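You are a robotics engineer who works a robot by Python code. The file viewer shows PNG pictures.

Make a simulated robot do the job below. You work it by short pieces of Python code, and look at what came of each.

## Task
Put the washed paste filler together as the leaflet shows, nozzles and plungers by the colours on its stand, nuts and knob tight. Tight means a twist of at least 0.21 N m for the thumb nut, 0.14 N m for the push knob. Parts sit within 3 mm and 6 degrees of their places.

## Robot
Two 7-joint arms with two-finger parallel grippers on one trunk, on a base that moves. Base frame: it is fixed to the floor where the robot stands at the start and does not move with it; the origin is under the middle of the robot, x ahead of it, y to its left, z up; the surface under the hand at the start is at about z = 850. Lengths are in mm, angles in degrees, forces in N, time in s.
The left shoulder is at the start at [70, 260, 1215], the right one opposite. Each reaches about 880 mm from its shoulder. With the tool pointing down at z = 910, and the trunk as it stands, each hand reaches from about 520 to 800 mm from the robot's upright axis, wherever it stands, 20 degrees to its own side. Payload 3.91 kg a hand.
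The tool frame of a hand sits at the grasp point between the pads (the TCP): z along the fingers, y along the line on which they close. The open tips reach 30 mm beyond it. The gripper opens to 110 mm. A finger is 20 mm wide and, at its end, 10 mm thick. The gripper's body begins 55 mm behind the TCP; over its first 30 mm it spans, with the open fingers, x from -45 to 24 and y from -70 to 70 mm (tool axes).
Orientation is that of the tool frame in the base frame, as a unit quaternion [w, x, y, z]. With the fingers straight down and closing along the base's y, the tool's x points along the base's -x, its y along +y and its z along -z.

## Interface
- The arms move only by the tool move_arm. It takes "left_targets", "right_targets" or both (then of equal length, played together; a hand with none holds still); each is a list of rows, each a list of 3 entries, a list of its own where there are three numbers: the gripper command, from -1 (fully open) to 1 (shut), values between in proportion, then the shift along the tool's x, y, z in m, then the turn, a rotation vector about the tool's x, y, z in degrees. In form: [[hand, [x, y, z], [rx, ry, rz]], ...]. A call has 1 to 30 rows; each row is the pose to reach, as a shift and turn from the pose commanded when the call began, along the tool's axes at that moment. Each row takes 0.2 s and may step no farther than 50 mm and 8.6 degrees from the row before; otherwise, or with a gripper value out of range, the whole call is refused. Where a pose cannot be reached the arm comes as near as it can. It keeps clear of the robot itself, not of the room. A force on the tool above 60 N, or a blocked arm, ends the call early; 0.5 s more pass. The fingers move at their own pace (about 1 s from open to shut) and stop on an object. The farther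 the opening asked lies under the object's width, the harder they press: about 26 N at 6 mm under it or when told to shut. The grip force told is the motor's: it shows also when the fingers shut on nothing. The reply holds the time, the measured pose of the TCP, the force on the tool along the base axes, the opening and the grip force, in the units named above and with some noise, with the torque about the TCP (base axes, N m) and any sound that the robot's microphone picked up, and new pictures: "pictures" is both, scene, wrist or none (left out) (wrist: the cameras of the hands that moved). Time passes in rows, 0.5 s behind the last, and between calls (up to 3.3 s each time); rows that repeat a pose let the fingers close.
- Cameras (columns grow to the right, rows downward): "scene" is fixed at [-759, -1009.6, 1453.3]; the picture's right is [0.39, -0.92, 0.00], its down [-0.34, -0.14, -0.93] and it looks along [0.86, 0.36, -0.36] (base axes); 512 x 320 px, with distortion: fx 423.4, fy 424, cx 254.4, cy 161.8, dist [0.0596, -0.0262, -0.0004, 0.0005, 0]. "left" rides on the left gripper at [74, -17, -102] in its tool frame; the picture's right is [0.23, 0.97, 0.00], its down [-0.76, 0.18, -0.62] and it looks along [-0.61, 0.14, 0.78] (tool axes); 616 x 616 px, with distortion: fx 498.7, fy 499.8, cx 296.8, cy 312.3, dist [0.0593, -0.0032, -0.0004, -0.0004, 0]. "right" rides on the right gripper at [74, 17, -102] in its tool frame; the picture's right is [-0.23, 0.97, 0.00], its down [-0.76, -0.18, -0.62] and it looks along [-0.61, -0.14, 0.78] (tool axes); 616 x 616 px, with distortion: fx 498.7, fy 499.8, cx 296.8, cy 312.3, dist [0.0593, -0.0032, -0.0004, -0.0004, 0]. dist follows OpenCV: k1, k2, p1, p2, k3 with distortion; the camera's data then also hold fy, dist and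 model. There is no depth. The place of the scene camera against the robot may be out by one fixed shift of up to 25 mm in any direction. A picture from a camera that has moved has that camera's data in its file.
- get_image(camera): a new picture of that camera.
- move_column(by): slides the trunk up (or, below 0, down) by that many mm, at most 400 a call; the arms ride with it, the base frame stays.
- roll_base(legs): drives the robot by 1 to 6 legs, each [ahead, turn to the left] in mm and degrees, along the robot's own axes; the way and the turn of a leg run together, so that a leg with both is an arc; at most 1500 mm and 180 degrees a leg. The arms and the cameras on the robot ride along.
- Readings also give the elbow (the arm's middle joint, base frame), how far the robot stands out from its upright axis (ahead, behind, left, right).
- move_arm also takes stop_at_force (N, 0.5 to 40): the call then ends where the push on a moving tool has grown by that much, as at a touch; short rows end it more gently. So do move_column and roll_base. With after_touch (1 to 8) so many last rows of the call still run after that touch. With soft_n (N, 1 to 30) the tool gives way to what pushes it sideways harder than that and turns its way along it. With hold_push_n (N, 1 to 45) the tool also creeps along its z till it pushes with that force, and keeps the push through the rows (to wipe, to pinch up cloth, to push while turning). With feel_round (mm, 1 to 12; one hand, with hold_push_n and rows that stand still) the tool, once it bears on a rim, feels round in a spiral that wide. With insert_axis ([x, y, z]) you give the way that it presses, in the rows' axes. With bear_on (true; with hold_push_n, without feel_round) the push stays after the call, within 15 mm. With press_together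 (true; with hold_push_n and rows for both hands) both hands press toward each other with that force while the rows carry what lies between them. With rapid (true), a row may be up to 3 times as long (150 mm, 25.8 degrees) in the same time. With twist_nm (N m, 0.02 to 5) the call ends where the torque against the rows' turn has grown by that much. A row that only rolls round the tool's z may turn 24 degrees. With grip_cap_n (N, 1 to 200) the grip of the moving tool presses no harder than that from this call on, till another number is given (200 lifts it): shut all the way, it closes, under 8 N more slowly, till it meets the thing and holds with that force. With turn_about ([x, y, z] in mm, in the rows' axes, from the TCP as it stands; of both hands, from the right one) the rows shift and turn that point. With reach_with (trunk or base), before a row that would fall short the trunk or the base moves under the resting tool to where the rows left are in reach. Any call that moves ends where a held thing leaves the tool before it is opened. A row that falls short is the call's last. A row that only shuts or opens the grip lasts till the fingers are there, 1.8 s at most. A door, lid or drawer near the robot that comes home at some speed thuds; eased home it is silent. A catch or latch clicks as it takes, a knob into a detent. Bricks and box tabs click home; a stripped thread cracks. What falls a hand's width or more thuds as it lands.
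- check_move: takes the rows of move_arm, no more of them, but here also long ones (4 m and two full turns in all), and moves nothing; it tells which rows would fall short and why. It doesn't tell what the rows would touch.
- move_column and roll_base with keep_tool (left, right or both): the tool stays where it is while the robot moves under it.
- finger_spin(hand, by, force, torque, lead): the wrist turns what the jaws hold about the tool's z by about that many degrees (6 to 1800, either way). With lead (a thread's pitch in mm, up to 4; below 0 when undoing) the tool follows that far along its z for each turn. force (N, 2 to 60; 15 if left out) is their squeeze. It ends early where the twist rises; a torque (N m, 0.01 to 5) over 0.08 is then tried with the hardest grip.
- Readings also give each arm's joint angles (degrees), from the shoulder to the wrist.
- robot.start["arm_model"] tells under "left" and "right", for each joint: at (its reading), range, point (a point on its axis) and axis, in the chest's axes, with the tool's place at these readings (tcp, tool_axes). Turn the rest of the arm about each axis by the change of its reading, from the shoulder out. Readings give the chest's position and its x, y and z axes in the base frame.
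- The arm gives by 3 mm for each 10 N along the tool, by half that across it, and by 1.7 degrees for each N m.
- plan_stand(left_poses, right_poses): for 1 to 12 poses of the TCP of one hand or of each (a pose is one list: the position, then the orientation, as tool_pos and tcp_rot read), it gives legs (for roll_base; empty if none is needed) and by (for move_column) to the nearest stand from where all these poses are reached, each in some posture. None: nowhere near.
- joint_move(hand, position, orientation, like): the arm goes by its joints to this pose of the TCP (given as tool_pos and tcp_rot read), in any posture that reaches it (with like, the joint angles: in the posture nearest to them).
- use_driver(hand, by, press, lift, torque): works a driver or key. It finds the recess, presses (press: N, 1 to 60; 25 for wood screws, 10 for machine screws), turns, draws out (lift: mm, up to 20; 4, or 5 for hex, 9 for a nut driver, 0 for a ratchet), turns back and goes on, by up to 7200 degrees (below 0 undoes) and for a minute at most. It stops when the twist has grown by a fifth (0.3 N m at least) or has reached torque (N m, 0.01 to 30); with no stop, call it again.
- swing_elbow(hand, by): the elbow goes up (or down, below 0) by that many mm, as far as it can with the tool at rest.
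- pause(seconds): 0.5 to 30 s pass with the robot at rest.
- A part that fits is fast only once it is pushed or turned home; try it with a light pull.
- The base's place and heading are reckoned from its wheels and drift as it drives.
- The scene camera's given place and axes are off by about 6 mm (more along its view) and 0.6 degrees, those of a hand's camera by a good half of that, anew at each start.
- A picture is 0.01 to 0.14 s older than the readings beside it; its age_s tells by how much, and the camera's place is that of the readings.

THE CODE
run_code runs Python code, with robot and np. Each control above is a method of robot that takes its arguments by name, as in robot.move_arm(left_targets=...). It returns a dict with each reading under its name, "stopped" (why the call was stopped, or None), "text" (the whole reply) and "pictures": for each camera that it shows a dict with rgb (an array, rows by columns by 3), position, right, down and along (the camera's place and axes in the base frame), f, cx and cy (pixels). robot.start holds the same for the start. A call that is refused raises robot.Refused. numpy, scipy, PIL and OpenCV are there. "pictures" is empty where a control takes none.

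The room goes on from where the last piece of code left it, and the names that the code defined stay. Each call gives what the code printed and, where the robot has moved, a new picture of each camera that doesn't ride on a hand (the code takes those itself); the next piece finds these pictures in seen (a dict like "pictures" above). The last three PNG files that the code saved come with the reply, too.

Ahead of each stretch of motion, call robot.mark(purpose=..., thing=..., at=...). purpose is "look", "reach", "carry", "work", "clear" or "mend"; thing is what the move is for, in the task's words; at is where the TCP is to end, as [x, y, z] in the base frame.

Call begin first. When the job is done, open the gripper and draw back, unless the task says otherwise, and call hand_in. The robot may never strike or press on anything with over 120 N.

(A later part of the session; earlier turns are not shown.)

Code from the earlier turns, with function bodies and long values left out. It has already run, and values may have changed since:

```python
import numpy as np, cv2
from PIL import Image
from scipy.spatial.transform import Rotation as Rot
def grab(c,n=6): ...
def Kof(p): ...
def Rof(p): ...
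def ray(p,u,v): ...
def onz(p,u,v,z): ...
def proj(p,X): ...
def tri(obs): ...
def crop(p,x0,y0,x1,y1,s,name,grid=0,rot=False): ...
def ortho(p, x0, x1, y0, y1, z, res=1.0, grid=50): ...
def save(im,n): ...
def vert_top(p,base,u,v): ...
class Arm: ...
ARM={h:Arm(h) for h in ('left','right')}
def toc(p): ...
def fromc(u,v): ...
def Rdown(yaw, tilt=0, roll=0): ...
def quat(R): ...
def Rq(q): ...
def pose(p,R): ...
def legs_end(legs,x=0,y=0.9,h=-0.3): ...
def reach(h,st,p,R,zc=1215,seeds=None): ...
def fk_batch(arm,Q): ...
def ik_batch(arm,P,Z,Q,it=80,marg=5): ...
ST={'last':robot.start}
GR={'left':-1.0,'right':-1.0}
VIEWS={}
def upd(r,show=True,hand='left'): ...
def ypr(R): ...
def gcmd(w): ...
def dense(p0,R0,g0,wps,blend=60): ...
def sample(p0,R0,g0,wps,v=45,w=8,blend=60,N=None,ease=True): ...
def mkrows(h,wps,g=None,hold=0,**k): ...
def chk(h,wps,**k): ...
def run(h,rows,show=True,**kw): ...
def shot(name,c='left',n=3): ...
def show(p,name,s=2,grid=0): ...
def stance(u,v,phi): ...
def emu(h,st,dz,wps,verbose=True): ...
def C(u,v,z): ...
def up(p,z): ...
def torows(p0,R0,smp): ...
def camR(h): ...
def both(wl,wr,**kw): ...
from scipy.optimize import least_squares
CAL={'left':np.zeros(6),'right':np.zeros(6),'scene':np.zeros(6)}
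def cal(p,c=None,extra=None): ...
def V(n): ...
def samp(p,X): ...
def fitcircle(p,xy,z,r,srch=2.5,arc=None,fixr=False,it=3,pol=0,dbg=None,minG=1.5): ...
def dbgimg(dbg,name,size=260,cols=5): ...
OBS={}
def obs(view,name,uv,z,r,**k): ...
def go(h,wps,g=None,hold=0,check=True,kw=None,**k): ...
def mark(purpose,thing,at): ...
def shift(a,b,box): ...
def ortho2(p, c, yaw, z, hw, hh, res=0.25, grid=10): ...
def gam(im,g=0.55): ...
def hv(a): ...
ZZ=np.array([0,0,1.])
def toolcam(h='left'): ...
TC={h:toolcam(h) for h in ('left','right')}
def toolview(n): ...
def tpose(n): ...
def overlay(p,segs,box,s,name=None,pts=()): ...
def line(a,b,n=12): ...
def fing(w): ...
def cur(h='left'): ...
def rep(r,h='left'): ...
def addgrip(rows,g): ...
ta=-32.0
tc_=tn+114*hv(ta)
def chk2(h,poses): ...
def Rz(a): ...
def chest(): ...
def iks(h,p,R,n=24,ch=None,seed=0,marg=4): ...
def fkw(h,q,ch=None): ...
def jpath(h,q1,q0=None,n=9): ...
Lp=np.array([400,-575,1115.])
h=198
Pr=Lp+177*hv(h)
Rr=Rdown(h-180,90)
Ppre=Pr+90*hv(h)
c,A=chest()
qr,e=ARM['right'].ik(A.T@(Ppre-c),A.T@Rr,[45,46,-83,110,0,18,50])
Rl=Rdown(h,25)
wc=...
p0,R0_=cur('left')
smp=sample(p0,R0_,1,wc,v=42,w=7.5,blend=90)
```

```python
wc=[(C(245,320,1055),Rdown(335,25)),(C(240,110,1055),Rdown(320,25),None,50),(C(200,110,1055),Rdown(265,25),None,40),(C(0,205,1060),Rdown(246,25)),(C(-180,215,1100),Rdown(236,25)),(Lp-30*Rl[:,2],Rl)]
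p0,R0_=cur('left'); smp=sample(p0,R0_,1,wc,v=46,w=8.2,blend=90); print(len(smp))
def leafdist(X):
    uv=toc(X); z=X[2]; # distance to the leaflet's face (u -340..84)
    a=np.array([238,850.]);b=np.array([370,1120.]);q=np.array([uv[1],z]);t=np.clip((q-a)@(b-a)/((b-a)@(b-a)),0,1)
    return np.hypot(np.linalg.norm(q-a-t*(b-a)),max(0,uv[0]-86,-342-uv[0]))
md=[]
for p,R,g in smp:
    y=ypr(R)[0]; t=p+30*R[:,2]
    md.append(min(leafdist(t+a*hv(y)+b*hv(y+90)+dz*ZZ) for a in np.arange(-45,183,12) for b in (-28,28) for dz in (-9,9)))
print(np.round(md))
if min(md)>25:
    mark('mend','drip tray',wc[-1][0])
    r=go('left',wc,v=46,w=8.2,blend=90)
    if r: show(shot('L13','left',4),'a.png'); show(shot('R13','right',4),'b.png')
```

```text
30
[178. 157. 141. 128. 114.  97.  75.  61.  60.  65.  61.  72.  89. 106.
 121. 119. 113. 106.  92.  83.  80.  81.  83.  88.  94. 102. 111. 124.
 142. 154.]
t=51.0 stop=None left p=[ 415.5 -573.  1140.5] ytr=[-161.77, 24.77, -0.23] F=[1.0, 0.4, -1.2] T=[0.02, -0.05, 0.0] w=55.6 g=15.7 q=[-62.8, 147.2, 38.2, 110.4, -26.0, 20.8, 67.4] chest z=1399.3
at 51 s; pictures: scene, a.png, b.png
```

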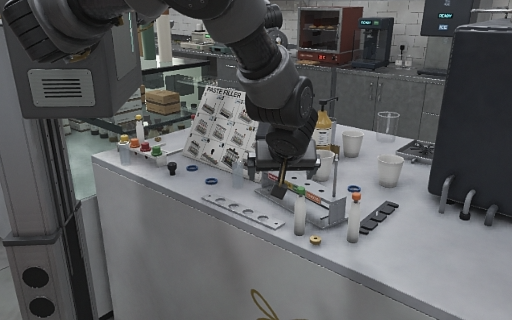

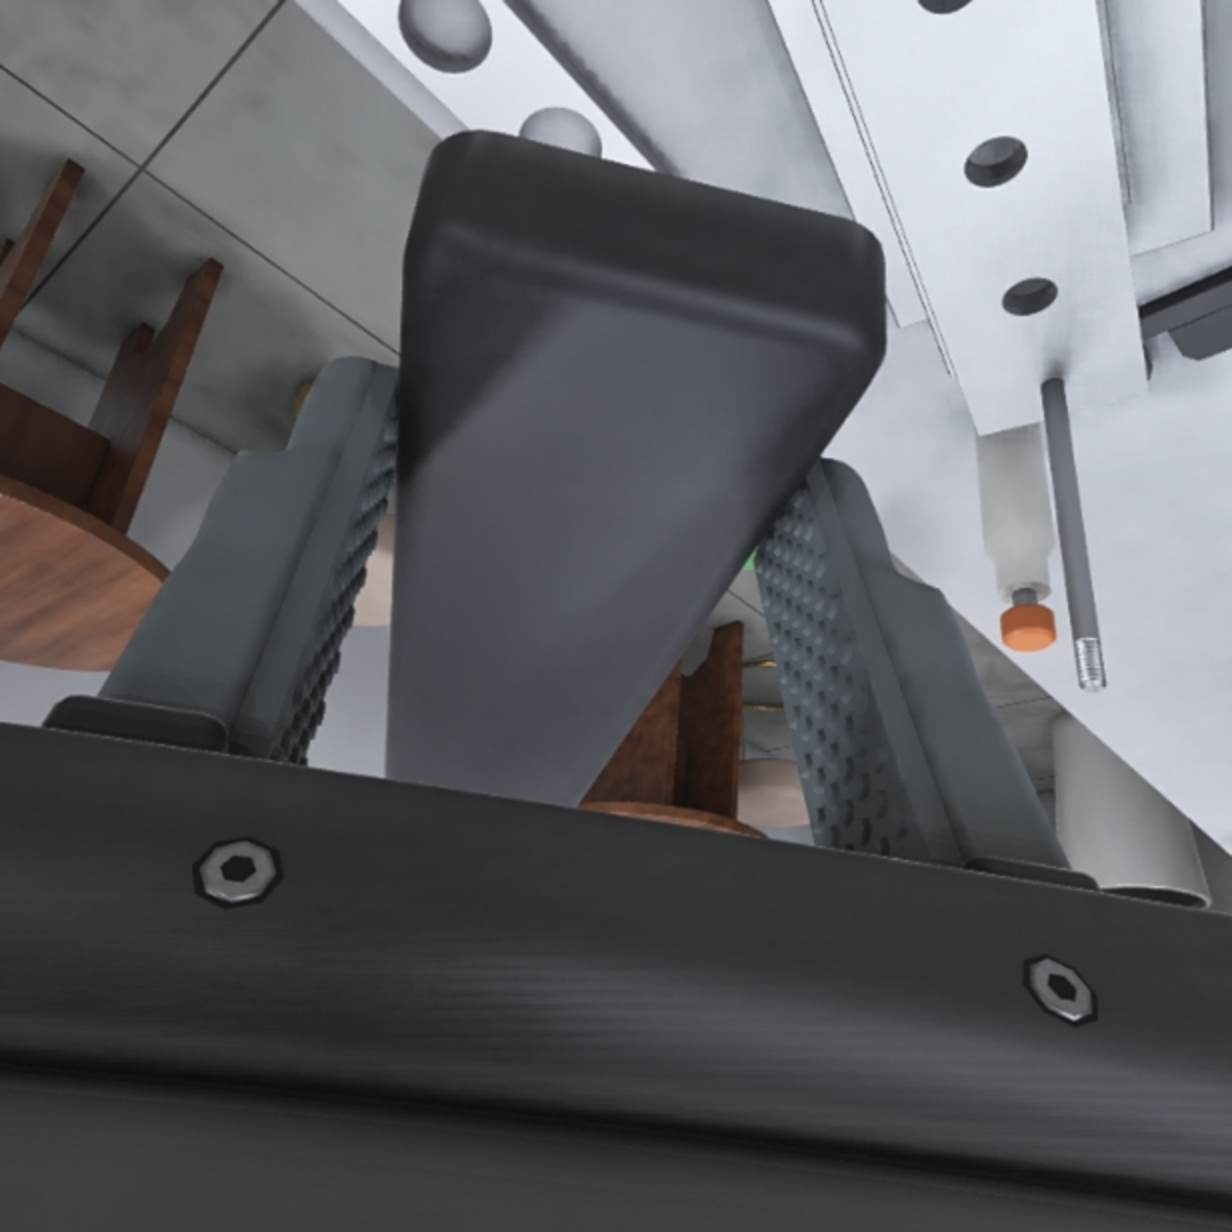

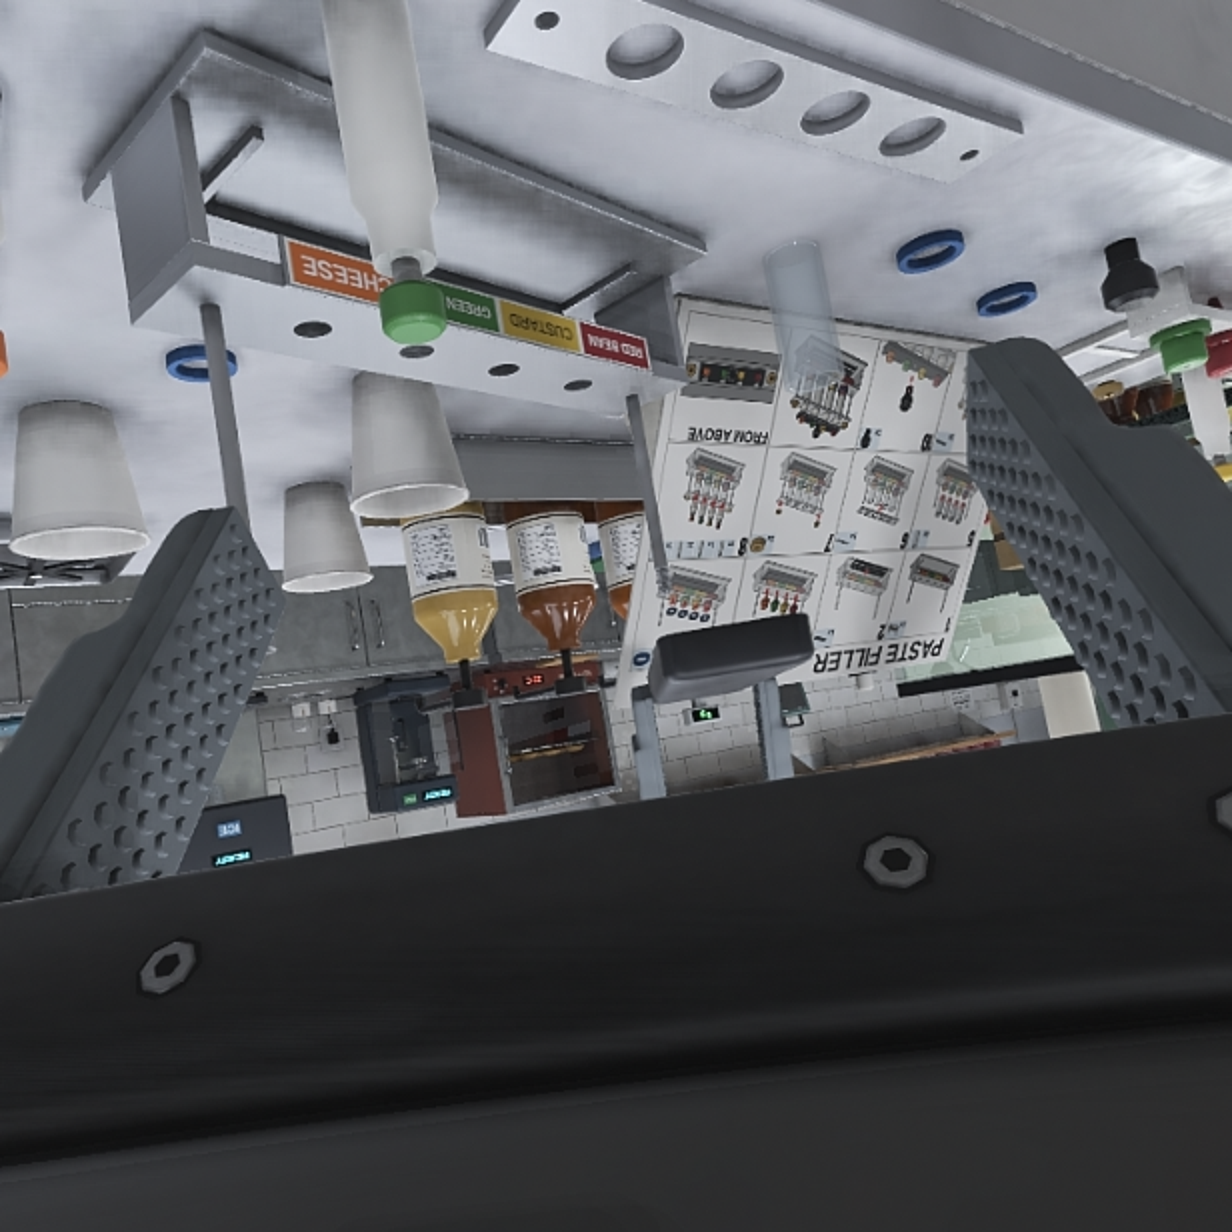

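```python
pk,Rk=tpose('L11'); Rtray_w=Rz(-32.8); ctray=tc_-6.5*hv(ta)-0.6*hv(ta+90)+ZZ*860.5
TRAY_L=(Rk.T@(ctray-pk),Rk.T@Rtray_w)
p0,R0_=cur('left'); ct=p0+R0_@TRAY_L[0]; Rt=R0_@TRAY_L[1]; print(ct,Rt[:,0],Rt[:,1])
far=ct+113.5*Rt[:,0]; print('far end',far)
Rr=np.column_stack([-Rt[:,2],-Rt[:,1],-Rt[:,0]]); print(np.linalg.det(Rr),Rr.round(2),Rdown(18,90).round(2))
Ppre=far+62*Rt[:,0]
c,A=chest(); qr,e=ARM['right'].ik(A.T@(Ppre-c),A.T@Rr,[45,46,-83,110,0,18,50]); print(qr.round(),e); jpath('right',qr)
mark('mend','drip tray',Ppre)
r=upd(robot.joint_move(hand='right',position=[float(x) for x in Ppre],orientation=quat(Rr),like=[float(x) for x in qr]),hand='right')
show(shot('R14','right',4),'b.png')
```

```text
[ 339.45832394 -597.86829916 1111.96040667] [-0.95027819 -0.31121898 -0.01068223] [ 0.31121025 -0.95033776  0.00251222]
far end [ 231.60174956 -633.19165361 1110.74797357]
0.9999999999999967 [[ 0.01 -0.31  0.95]
 [ 0.    0.95  0.31]
 [-1.   -0.    0.01]] [[-0.   -0.31  0.95]
 [-0.    0.95  0.31]
 [-1.    0.   -0.  ]]
[ 44.  44. -82. 109.   1.  19.  50.] 0.18547344497634705
    0.0 tcp [  27. -752. 1115.] wrist [ -96. -812. 1246.] elbow [-289. -767. 1486.]
    0.12 tcp [ -66. -817. 1140.] wrist [-198. -834. 1275.] elbow [-372. -725. 1509.]
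    0.25 tcp [-142. -842. 1148.] wrist [-283. -825. 1274.] elbow [-443. -676. 1495.]
    0.38 tcp [-182. -838. 1131.] wrist [-333. -801. 1241.] elbow [-492. -634. 1449.]
    0.5 tcp [-174. -821. 1099.] wrist [-336. -777. 1188.] elbow [-512. -608. 1381.]
    0.62 tcp [-116. -797. 1071.] wrist [-291. -759. 1134.] elbow [-501. -606. 1306.]
    0.75 tcp [ -24. -765. 1063.] wrist [-210. -747. 1099.] elbow [-458. -627. 1242.]
    0.88 tcp [  80. -718. 1079.] wrist [-109. -734. 1091.] elbow [-391. -664. 1202.]
    1.0 tcp [ 173. -652. 1110.] wrist [  -8. -711. 1108.] elbow [-307. -708. 1194.]
t=55.2 stop=None right p=[ 173.2 -650.8 1110.9] ytr=[161.53, 89.44, -143.43] F=[-0.6, 0.1, 0.3] T=[-0.03, 0.0, -0.01] w=109.9 g=0.0 q=[42.1, 43.9, -78.7, 108.5, -1.6, 19.1, 48.5] chest z=1400.8
at 55 s; pictures: scene, b.png
```

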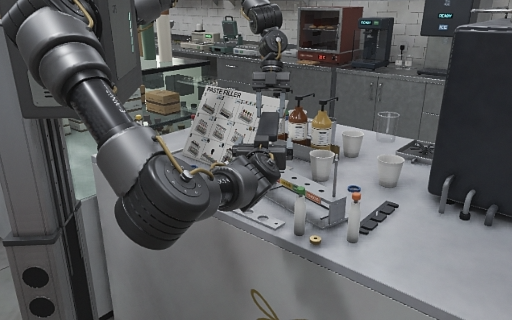

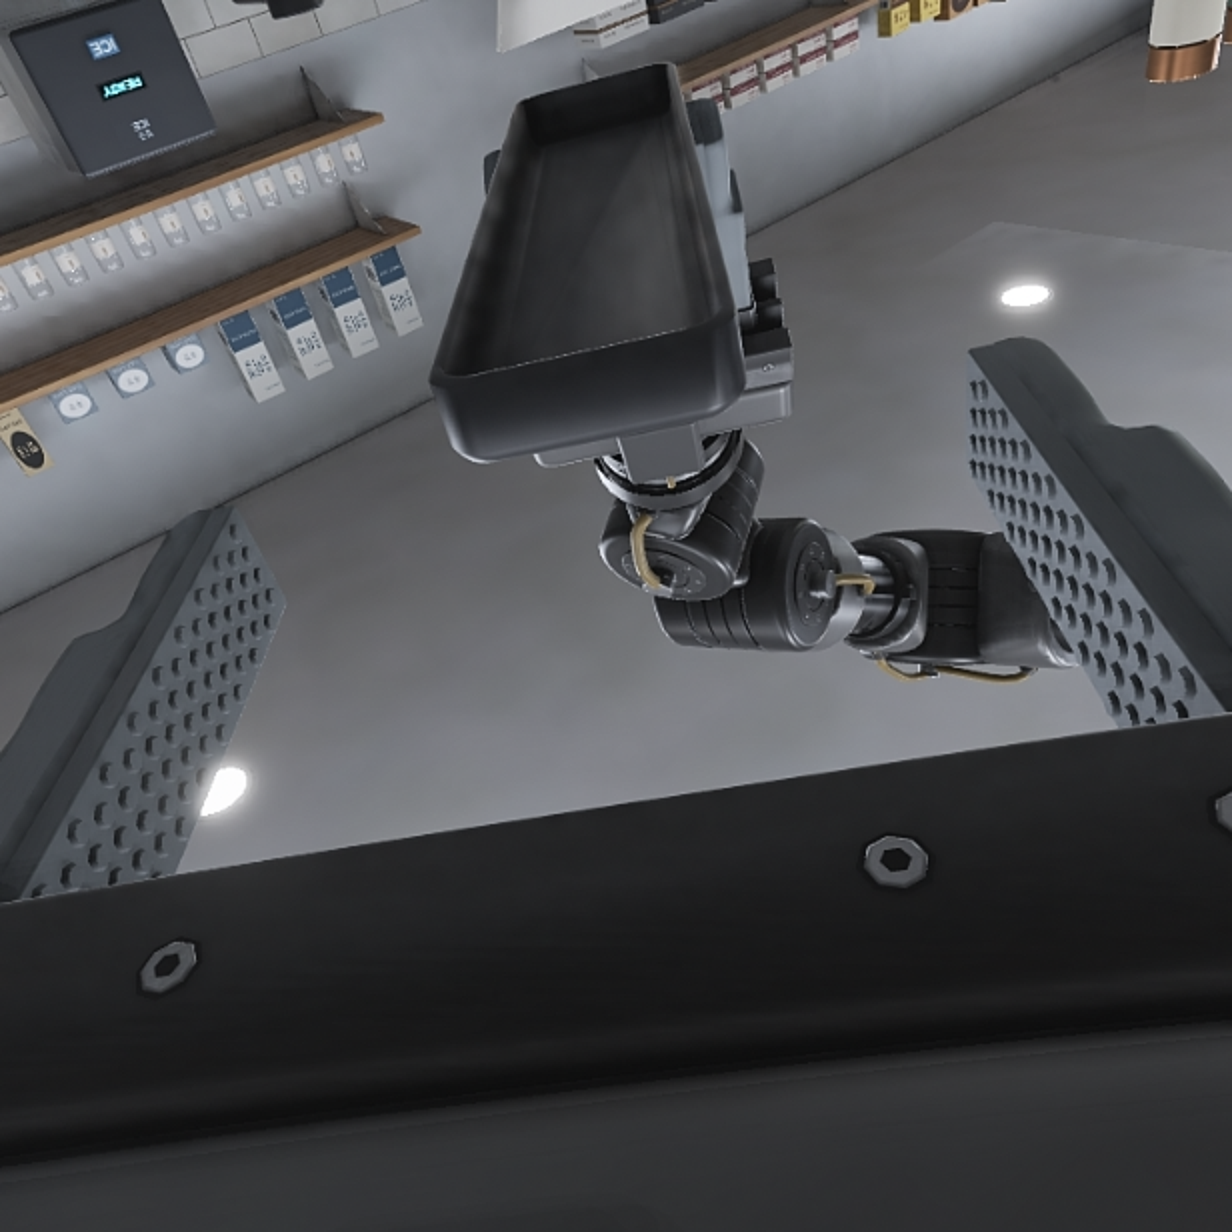

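```python
def zooms(lst,name,half=10,s=12,cols=6):
    tiles=[]
    for n,u,v in lst:
        x0,y0=int(round(u))-half,int(round(v))-half
        t=np.array(Image.fromarray(VIEWS[n]['rgb']).crop((x0,y0,x0+2*half,y0+2*half)).resize((2*half*s,2*half*s),Image.BICUBIC))
        t=cv2.normalize(t,None,0,255,cv2.NORM_MINMAX)
        cv2.drawMarker(t,(int((u-x0+0.5)*s),int((v-y0+0.5)*s)),(255,0,0),cv2.MARKER_CROSS,11,1)
        cv2.putText(t,f'{n} {u:.1f},{v:.1f}',(3,14),0,0.45,(255,255,0),1); tiles.append(t)
    while len(tiles)%cols: tiles.append(np.zeros_like(tiles[0]))
    save(np.vstack([np.hstack(tiles[i:i+cols]) for i in range(0,len(tiles),cols)]),name)
# (view, u, v, sx, sy): tip corners of the pads, sx=+1 near the camera
FC=[('L5',97.3,161.3,1,-1),('L5',99.1,225,-1,-1),('L5',484.7,244.6,1,1),('L5',457.2,296,-1,1),
('L9',148.7,173,1,-1),('L9',443.7,236,1,1),('L9',418.5,288.3,-1,1),('L6',222,189,1,-1),('L6',379.5,223.3,1,1),('L6',359,278,-1,1),
('R14',483.5,174.3,1,1),('R14',483.5,237,-1,1),('R14',116.5,252.6,1,-1),('R14',143,302,-1,-1)]
zooms([f[:3] for f in FC],'a.png',cols=5)
dbg=[]
for v in ('R4','R13'):
    for n,z,r_ in [('h1',931,8.4),('h2',931,8.4),('h3',931,8.4),('h4',931,8.4),('pR',858,4.8),('p1',858,16.4),('p2',858,16.4),('p3',858,16.4),('p4',858,16.4)]:
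        obs(v,n,OBS[('R3',n)]+np.array([-1,-3.7]),z,r_,srch=1.5)
obs('L13','h4',(514.5,148),931,8.4);obs('L13','h3',(497.5,80.5),931,8.4);obs('L13','p3',(222,12),858,16.4,srch=2)
dbgimg(dbg[-3:],'b.png')
```

```text
R4 h1 [ 444.  -603.8  931. ] r 8.28 inl 1.0 [288.2 192. ]
R4 h2 [ 415.2 -654.7  931. ] r 8.34 inl 1.0 [250.9 184.4]
R4 h3 [ 386.6 -705.1  931. ] r 8.33 inl 0.92 [207.5 175.3]
R4 h4 [ 357.6 -755.6  931. ] r 8.34 inl 1.0 [155.4 164.2]
R4 pR [ 251.4 -659.   858. ] r 4.76 inl 1.0 [272.4   9.9]
R4 p1 [ 318.2 -446.   858. ] r 16.38 inl 1.0 [455.1  68.2]
R4 p2 [ 300.7 -501.8  858. ] r 16.36 inl 0.99 [416.4  56.2]
R4 p3 [ 283.  -557.5  858. ] r 16.33 inl 0.98 [372.3  42.2]
R4 p4 [ 265.6 -613.1  858. ] r 16.36 inl 0.98 [321.2  25.8]
R13 h1 [ 448.6 -604.   931. ] r 8.38 inl 1.0 [288.5 192. ]
R13 h2 [ 419.8 -655.   931. ] r 8.39 inl 1.0 [251.3 184.4]
R13 h3 [ 390.9 -705.7  931. ] r 8.45 inl 0.9 [207.9 175.3]
R13 h4 [ 362.2 -756.6  931. ] r 8.45 inl 1.0 [156.  164.3]
R13 pR [ 254.1 -659.5  858. ] r 4.79 inl 1.0 [273.    9.9]
R13 p1 [ 321.3 -445.7  858. ] r 16.38 inl 1.0 [455.6  68.3]
R13 p2 [ 303.8 -501.6  858. ] r 16.45 inl 0.99 [416.9  56.4]
R13 p3 [ 286.  -557.6  858. ] r 16.46 inl 0.97 [372.8  42.3]
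R13 p4 [ 268.4 -613.4  858. ] r 16.51 inl 0.99 [321.8  25.8]
L13 h4 [ 354.7 -755.8  931. ] r 8.41 inl 1.0 [514.3 148.1]
L13 h3 [ 383.3 -705.5  931. ] r 8.43 inl 1.0 [497.2  80.8]
L13 p3 [ 279.2 -558.8  858. ] r 16.41 inl 0.67 [222.2  13.3]
at 55 s; pictures: a.png, b.png
```

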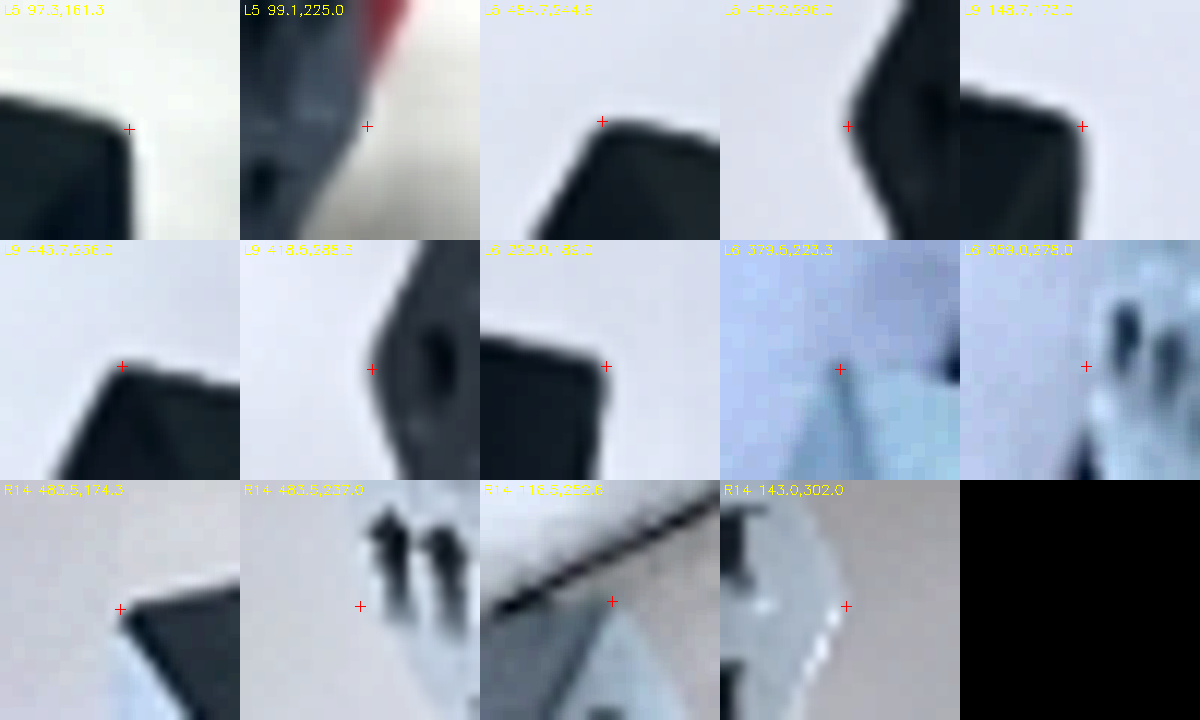

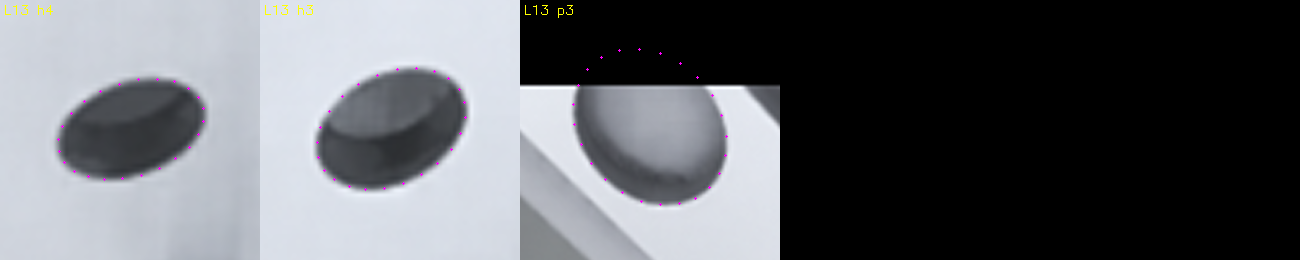

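```python
for n in ('R4','R5','R13'): print(n,VIEWS[n]['position'],VIEWS[n]['along'],VIEWS[n]['right'],VIEWS[n]['state']['right_tool_pos'])
PTS={}; VN={}; EP={}; FG={'d':1.2,'a':10.,'z':30.}
def withep(p,e):
    if e is None: return p
    q=dict(p); Rm=Rz(e[2]); piv=np.array([400,-400,0.]); q['position']=Rm@(p['position']-piv)+piv+np.array([e[0],e[1],0])
    for k in ('right','down','along'): q[k]=Rm@p[k]
    return q
def BA(skip=(),ref=2,sp=0.6,sr=0.09,groups=(('h1','h2','h3','h4'),('pR','p1','p2','p3','p4'),('nO','nR','nG','nY')),zfix={},loose=(),verbose=True):
    ob=[(v,n,uv) for (v,n),uv in OBS.items() if v not in skip and n not in skip and (v,n) not in skip]
    cnt={}
    for v,n,uv in ob: cnt[n]=cnt.get(n,0)+1
    ob=[o for o in ob if cnt[o[1]]>1]; names=sorted({o[1] for o in ob}); vs=sorted({o[0] for o in ob}); eps=sorted({VIEWS[v]['epoch'] for v in vs}-{ref})
    X0=[PTS[n] if n in PTS else tri([(V(v),*uv) for v,m,uv in ob if m==n])[0] for n in names]
    x0=np.r_[CAL['left'],CAL['right'],FG['d'],FG['a'],FG['z'],np.zeros(6*len(vs)),np.zeros(3*len(eps)),np.ravel(X0)]
    i1=15+6*len(vs); i2=i1+3*len(eps)
    byv={v:([names.index(n) for w,n,uv in ob if w==v],np.array([uv for w,n,uv in ob if w==v])) for v in vs}
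    def f(x,parts=False):
        cc={'left':x[:6],'right':x[6:12],'scene':np.zeros(6)}; X=x[i2:].reshape(-1,3); res=[]; info={}
        for j,v in enumerate(vs):
            p=VIEWS[v]; d=x[15+6*j:21+6*j]; q=cal(p,cc[p['cam']],d)
            if p['epoch']!=ref: k=eps.index(p['epoch']); q=withep(q,x[i1+3*k:i1+3*k+3])
            e=proj(q,X[byv[v][0]])-byv[v][1]; res.append((e/0.35/np.sqrt(1+np.linalg.norm(e,axis=1)[:,None]/0.7)).ravel()); info[v]=e
            m=5 if v in loose else 1
            res.append(d/np.r_[[sp]*3,[sr]*3]/m)
        fe=[]
        for v,u,w,sx,sy in FC:
            p=dict(VIEWS[v]);h=p['cam']; p['position']=TC[h][0]; p['right'],p['down'],p['along']=TC[h][1]
            q=cal(p,cc[h]); e=proj(q,[sx*x[13],sy*(p['state'][h+'_gripper_width']/2+x[12]),x[14]])[0]-[u,w]; fe.append(e); res.append(e/0.7)
        res.append(x[:12]/np.r_[[2.5]*3,[0.3]*3,[2.5]*3,[0.3]*3]); res.append([(x[12]-1)/1.5,(x[13]-10)/1,(x[14]-30)/0.7]); res.append(x[i1:i2]/np.tile([15,15,1.5],len(eps)))
        for g in groups:
            z=np.array([X[names.index(n),2] for n in g if n in names])
            if len(z)>1: res.append((z-z.mean())/0.1)
        for n,(z,s) in zfix.items():
            if n in names: res.append([(X[names.index(n),2]-z)/s])
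        if parts: return info,np.array(fe)
        return np.concatenate(res)
    sol=least_squares(f,x0); x=sol.x
    CAL['left']=x[:6];CAL['right']=x[6:12];FG.update(d=x[12],a=x[13],z=x[14])
    cov=np.linalg.pinv(sol.jac.T@sol.jac); sd=np.sqrt(np.diag(cov))
    for j,v in enumerate(vs): VN[v]=x[15+6*j:21+6*j]
    for k,e in enumerate(eps): EP[e]=x[i1+3*k:i1+3*k+3]
    for n,X in zip(names,x[i2:].reshape(-1,3)): PTS[n]=X
    info,fe=f(x,True)
    if verbose:
        print('cost',round(sol.cost,1),'L',x[:6].round(2),'+-',sd[:6].round(2));print(' R',x[6:12].round(2),'+-',sd[6:12].round(2),'fing',x[12:15].round(2),'rms',np.sqrt((fe**2).mean()).round(2),'ep',{e:EP[e].round(2) for e in eps})
        for v in vs: print(' ',v,VN[v].round(2),'px',np.abs(info[v]).max().round(2),len(info[v]))
        for j,n in enumerate(names): print(' ',n,PTS[n].round(1),sd[i2+3*j:i2+3*j+3].round(1))
for n,uv in [('h1',(93.5,194)),('h2',(13.5,172))]: obs('R0',n,uv,931,8.4)
obs('R0','ring1',(554,146),858,21,srch=1.2)
BA(skip=('tube3','tube4','ring1'),loose=('R3','L13','L4'))
```

```text
R4 [ -93.  -791.1 1131.7] [ 0.9465  0.3054 -0.1043] [-0.2866  0.9439  0.1639] [25.5, -751.5, 1114.0]
R5 [ -92.6 -791.2 1131.7] [ 0.9464  0.3055 -0.1045] [-0.2867  0.9439  0.1639] [25.8, -751.6, 1114.0]
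R13 [ -92.  -792.1 1133.1] [ 0.9468  0.3045 -0.1045] [-0.2857  0.9444  0.1628] [27.1, -751.8, 1115.6]
R0 h1 [ 432.1 -608.3  931. ] r 8.35 inl 0.94 [ 93.1 194.3]
R0 h2 [ 403.1 -657.6  931. ] r 8.34 inl 0.93 [ 13.1 172.3]
R0 ring1 [ 511.4 -230.9  858. ] r 21.83 inl 0.66 [553.9 147.2]
cost 14.0 L [1.16 0.   1.75 0.11 0.06 0.05] +- [0.4  0.55 0.76 0.14 0.14 0.07]
 R [ 0.15 -2.33 -5.12 -0.08  0.    0.01] +- [0.41 0.52 0.74 0.13 0.13 0.08] fing [ 0.87  9.83 30.06] rms 0.46 ep {0: array([6.05, 2.13, 0.79])}
  L0 [ 0.02  0.02 -0.01  0.   -0.    0.  ] px 0.03 4
  L13 [-0.53 -0.24  1.77  0.16  0.03  0.14] px 0.03 3
  L2 [ 0.13 -0.27  0.08 -0.05 -0.01 -0.  ] px 0.12 6
  L3 [-0.42  0.27  0.13  0.04  0.04  0.03] px 0.13 9
  L4 [ 0.47 -0.18  0.4  -0.01 -0.05 -0.05] px 0.02 4
  R0 [-0.01  0.05 -0.05  0.    0.01  0.01] px 0.12 2
  R13 [ 0.38 -0.32 -0.23 -0.04 -0.05 -0.04] px 0.18 9
  R3 [-0.27  0.72  0.95 -0.32  0.13  0.02] px 0.2 9
  R4 [-0.07  0.36  0.02  0.07  0.01  0.02] px 0.12 9
  h1 [ 436.8 -606.   930.2] [1.3 0.8 1.1]
  h2 [ 408.3 -656.4  930.2] [1.3 0.8 1.1]
  h3 [ 379.7 -706.9  930.2] [1.1 0.7 1.1]
  h4 [ 351.1 -757.2  930.2] [1.  0.7 1.1]
  nG [503.9 -77.  918.8] [2.6 1.7 6.1]
  nO [545.6  56.8 918.8] [3.  2.8 6.1]
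  nR [524.7 -10.1 918.8] [2.8 2.  6.1]
  p1 [ 310.1 -450.   858.3] [1.  1.2 1.1]
  p2 [ 292.8 -505.3  858.3] [1.  1.  1.1]
  p3 [ 275.4 -560.5  858.3] [0.9 0.8 1.1]
  p4 [ 258.1 -615.7  858.3] [0.8 0.7 1.1]
  pR [ 243.8 -661.4  858.3] [0.8 0.6 1.1]
  tube1 [456.3  34.3 933.7] [3.3 2.3 6. ]
at 55 s; pictures: none, as the robot has not moved
```

```python
def box(c,R,hx,hy,hz,n=14):
    segs=[]
    for sy in (-1,1):
        for sz in (-1,1): segs.append(line(c+R@[-hx,sy*hy,sz*hz],c+R@[hx,sy*hy,sz*hz],3*n))
    for sx in (-1,1):
        for sz in (-1,1): segs.append(line(c+R@[sx*hx,-hy,sz*hz],c+R@[sx*hx,hy,sz*hz],n))
        for sy in (-1,1): segs.append(line(c+R@[sx*hx,sy*hy,-hz],c+R@[sx*hx,sy*hy,hz],5))
    return segs
p0,R0_=cur('left'); ct=p0+R0_@TRAY_L[0]; Rt=R0_@TRAY_L[1]; print(ct,p0)
shot('L14','left',4)
overlay(V('R14'),box(ct,Rt,113.5,27.5,8.5),(190,10,410,250),5,'a.png')
overlay(V('L14'),box(ct,Rt,113.5,27.5,8.5),(170,40,470,420),3,'b.png')
```

```text
[ 338.07592736 -598.48351599 1111.70215215] [ 414.08703006 -573.38812663 1140.25640233]
at 55 s; pictures: a.png, b.png
```

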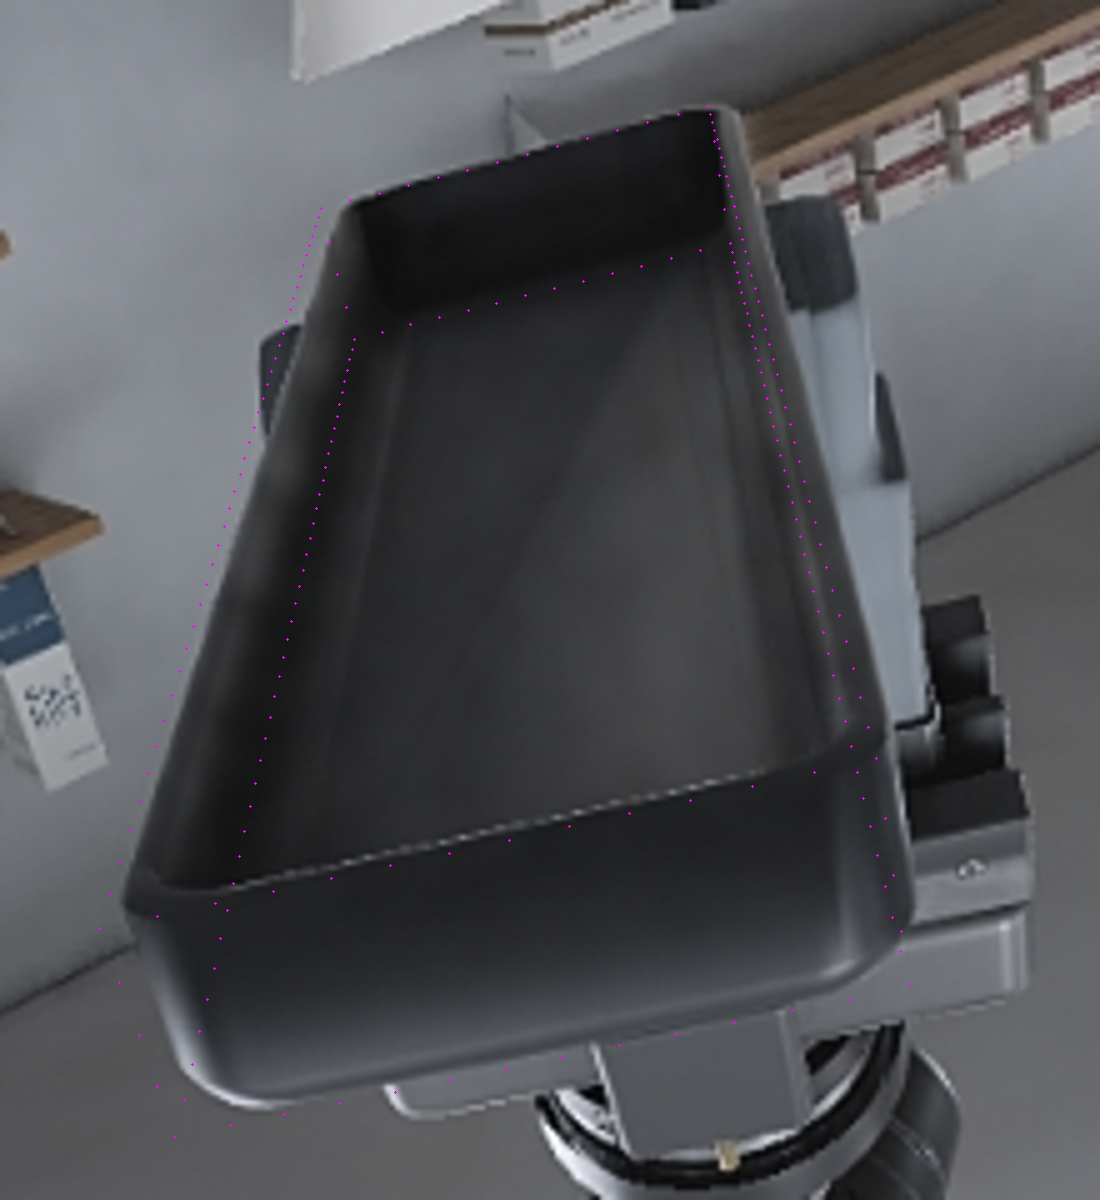

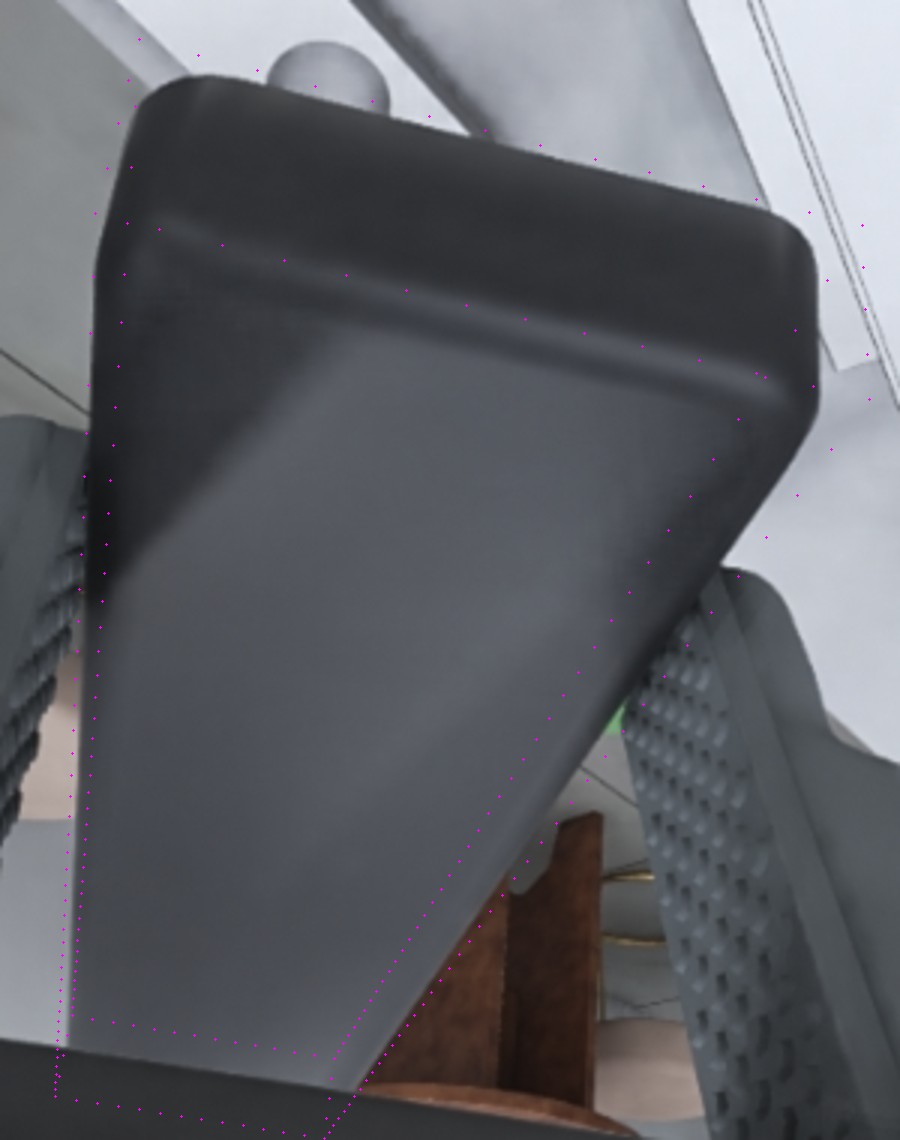

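```python
far=ct+113.5*Rt[:,0]
Rr=np.column_stack([-Rt[:,2],-Rt[:,1],-Rt[:,0]]); Pg=far-4*Rt[:,0]+2.0*Rr[:,1]
mark('mend','drip tray',Pg)
r=go('right',[(Pg,Rr,gcmd(68))],v=25,hold=2)
p=shot('R15','right',4)
overlay(V('R15'),box(ct,Rt,113.5,27.5,8.5),(130,10,470,420),3,'a.png')
```

```text
t=56.9 stop=None right p=[ 233.8 -631.5 1108.1] ytr=[-176.01, 89.37, -165.79] F=[0.2, 0.7, 0.6] T=[0.0, 0.0, 0.03] w=68.3 g=0.0 q=[43.6, 34.9, -79.8, 104.6, -1.8, 14.0, 48.1] chest z=1399.7
at 57 s; pictures: scene, a.png
```

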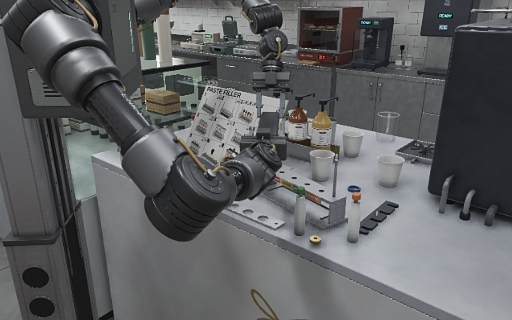

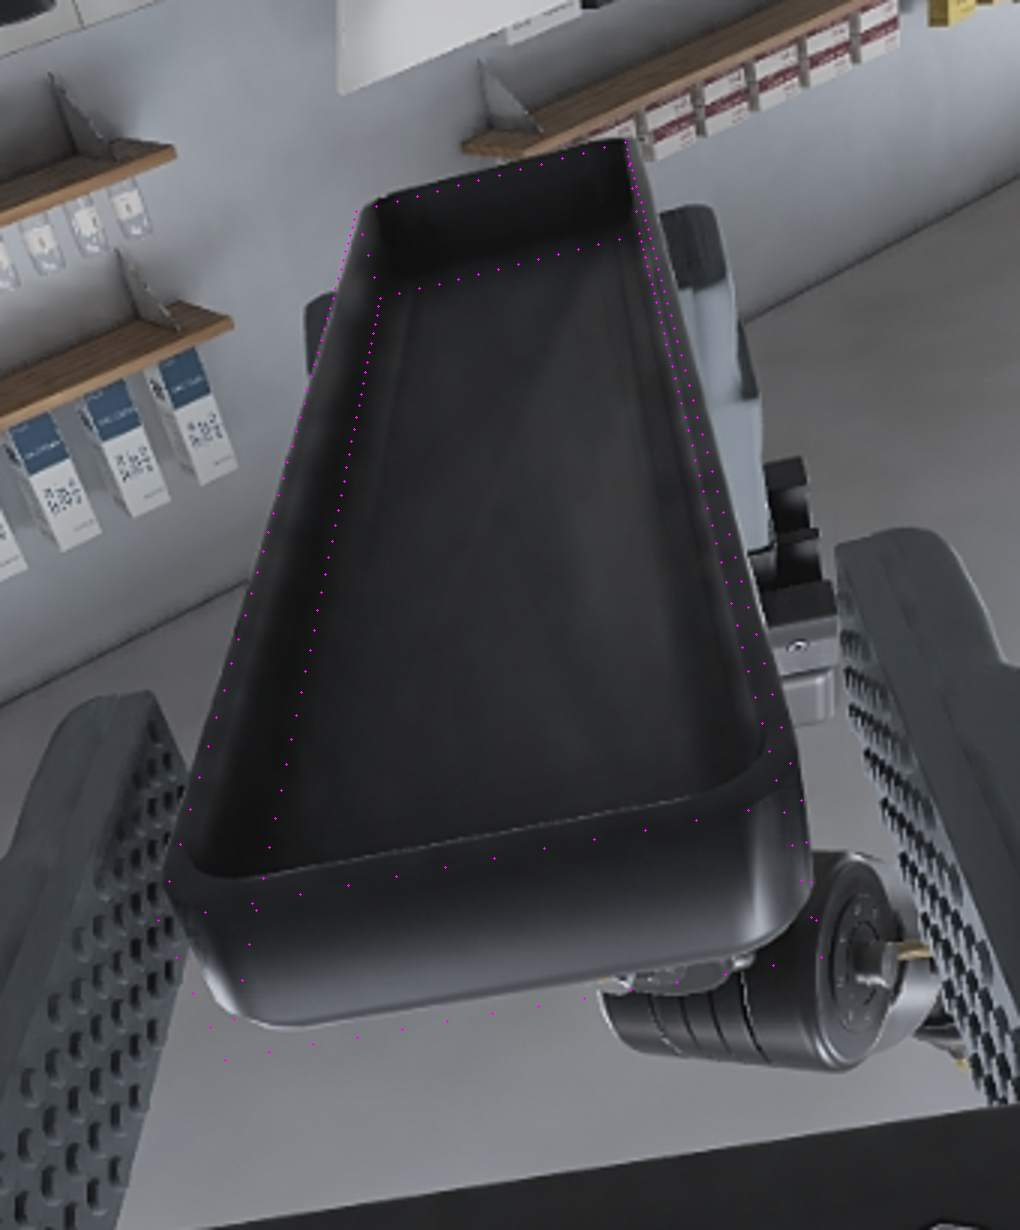

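```python
d=[-0.0012,-0.001,0.002]
r=run('right',[[gcmd(66),d,[0,0,0]]]+[[1.0,d,[0,0,0]]]*2,grip_cap_n=7.5); print(r.get('right_mean force'),r.get('left_mean force'))
if 53<r['right_gripper_width']<59:
    r=run('right',[[1.0,[0,0,0],[0,0,0]]]*2,grip_cap_n=18); print(r.get('right_mean force'),r.get('left_mean force'))
show(shot('R16','right',4),'a.png',1.5)
# plan the left hand's change of posture
pr,Rr=cur('right'); pl,Rl=cur('left'); ct=pl+Rl@TRAY_L[0]; Rt=Rl@TRAY_L[1]
TRAY_R=(Rr.T@(ct-pr),Rr.T@Rt); print(TRAY_R)
hd=np.degrees(np.arctan2(Rt[1,0],Rt[0,0])); Rh=Rdown(hd,0); Ph=ct+ZZ*115
c,A=chest()
for s in ([110,20,-125,90,-55,20,70],[100,30,-110,90,-65,10,70]):
    ql,e=ARM['left'].ik(A.T@(Ph-c),A.T@Rh,s); print(ql.round(),e)
p1=pl+ZZ*60; q1,e=ARM['left'].ik(A.T@(p1-c),A.T@Rl,ST['last']['left_joint angles'],marg=0); print(q1.round(),e)
jpath('left',ql,q1)
print(chk2('left',[(p1,Rl)]))
```

```text
t=59.1 stop=None right p=[ 235.2 -633.  1109.8] ytr=[-156.77, 89.42, 175.01] F=[-0.6, -0.8, 0.3] T=[0.0, -0.02, 0.09] w=56.0 g=5.2 q=[43.7, 34.7, -79.6, 104.6, -2.0, 13.8, 48.5] chest z=1399.7
[-0.02, -0.34, -0.06] [0.25, -0.02, -0.41]
t=60.2 stop=None right p=[ 235.4 -633.4 1110.1] ytr=[-156.5, 89.47, 174.81] F=[-0.1, -0.9, 0.9] T=[-0.03, 0.02, -0.05] w=55.6 g=15.9 q=[43.8, 34.7, -79.5, 104.6, -2.1, 13.9, 48.5] chest z=1399.7
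[-0.26, -0.1, -0.03] [0.05, 0.26, -0.41]
(array([ -1.07810302,   1.05950022, 108.37245355]), array([[-8.36772061e-05, -3.67219111e-03, -9.99993254e-01],
       [ 3.98944682e-03, -9.99985301e-01,  3.67182808e-03],
       [-9.99992039e-01, -3.98911266e-03,  9.83259873e-05]]))
[ 121.   15. -117.  111.  -62.   21.   84.] 0.09092334954835737
[ 112.   18. -103.  109.  -77.   18.   82.] 0.010005426177969458
[-56. 146.  41. 112. -30.  27.  70.] 0.032178709034650324
    0.0 tcp [ 414. -574. 1201.] wrist [ 490. -549. 1373.] elbow [ 576. -329. 1563.]
    0.12 tcp [ 576. -503. 1256.] wrist [ 615. -441. 1431.] elbow [ 600. -187. 1590.]
    0.25 tcp [ 650. -417. 1254.] wrist [ 679. -330. 1420.] elbow [ 609.  -70. 1543.]
    0.38 tcp [ 644. -388. 1202.] wrist [ 692. -283. 1352.] elbow [ 616.  -18. 1448.]
    0.5 tcp [ 580. -433. 1153.] wrist [ 664. -324. 1284.] elbow [ 628.  -48. 1351.]
    0.62 tcp [ 482. -509. 1145.] wrist [ 602. -421. 1263.] elbow [ 637. -145. 1300.]
    0.75 tcp [ 384. -563. 1165.] wrist [ 513. -518. 1297.] elbow [ 630. -270. 1320.]
    0.88 tcp [ 327. -586. 1190.] wrist [ 417. -578. 1357.] elbow [ 590. -378. 1408.]
    1.0 tcp [ 338. -598. 1227.] wrist [ 338. -598. 1417.] elbow [ 509. -436. 1532.]
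every row is in reach
at 60 s; pictures: scene, a.png
```

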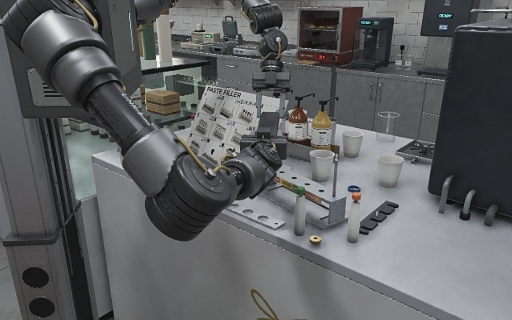

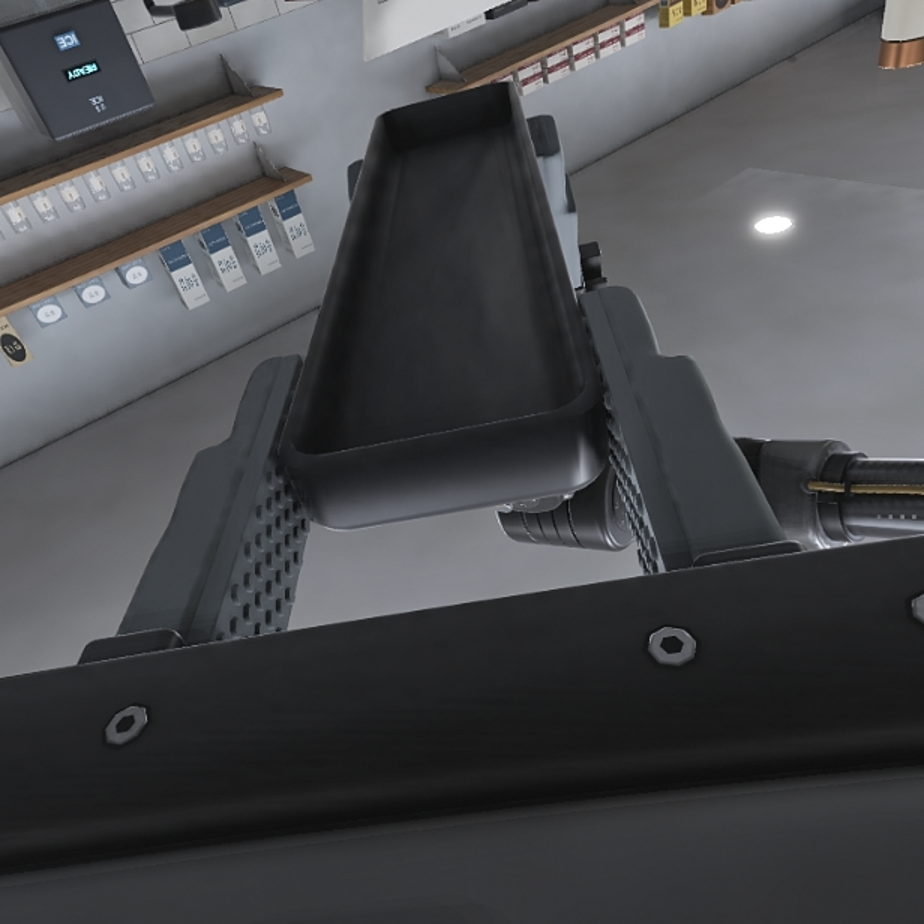

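```python
pl,Rl=cur('left')
rl=[[gcmd(80),[0,0,0],[0,0,0]]]+mkrows('left',[(pl+ZZ*105,Rl,gcmd(80))],g=gcmd(80),v=25)
n0=4
ang_=np.cumsum([8,16,20,20,20,20,20,20,18,12,6]); print(ang_[-1],len(rl))
rr=[[1.0,[0,0,0],[0,0,0]]]*n0+[[1.0,[0,0,0],[0,0,-float(a)]] for a in ang_]
rl=rl+[rl[-1]]*(len(rr)-len(rl))
print(robot.check_move(left_targets=rl,right_targets=rr)['text'])
mark('mend','drip tray',cur('right')[0])
r=run('left',rl[:1]); GR['left']=gcmd(80)
rl=rl[1:];rr=rr[1:]
print(r.get('right_contact_force'),r['right_gripper_width'])
r=robot.move_arm(left_targets=rl,right_targets=rr); upd(r); rep(r,'right')
show(shot('R17','right',4),'a.png',1.5); show(shot('L17','left',4),'b.png',1.5)
```

```text
180 7
every row is in reach
t=60.9 stop=None left p=[ 414.3 -573.8 1140.4] ytr=[-161.83, 24.87, -0.22] F=[0.5, 0.0, 0.1] T=[-0.03, -0.02, -0.02] w=79.5 g=0.1 q=[-63.4, 146.7, 39.1, 110.2, -27.0, 20.8, 66.9] chest z=1399.7
[-0.3, -0.8, 0.2] 55.6
t=64.2 stop=None left p=[ 413.6 -575.2 1245.5] ytr=[-161.7, 25.07, -0.19] F=[0.5, -0.4, -0.5] T=[-0.01, 0.03, -0.01] w=79.5 g=0.0 q=[-50.3, 145.8, 41.6, 111.8, -31.5, 31.7, 72.1] chest z=1399.2
t=64.2 stop=None right p=[ 237.2 -632.9 1112.8] ytr=[18.73, -89.08, -179.63] F=[-0.5, 0.2, -0.8] T=[-0.02, 0.08, 0.0] w=55.6 g=15.6 q=[58.7, 34.2, -104.8, 104.3, 19.2, 13.0, -123.5] chest z=1399.2
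at 64 s; pictures: scene, a.png, b.png
```

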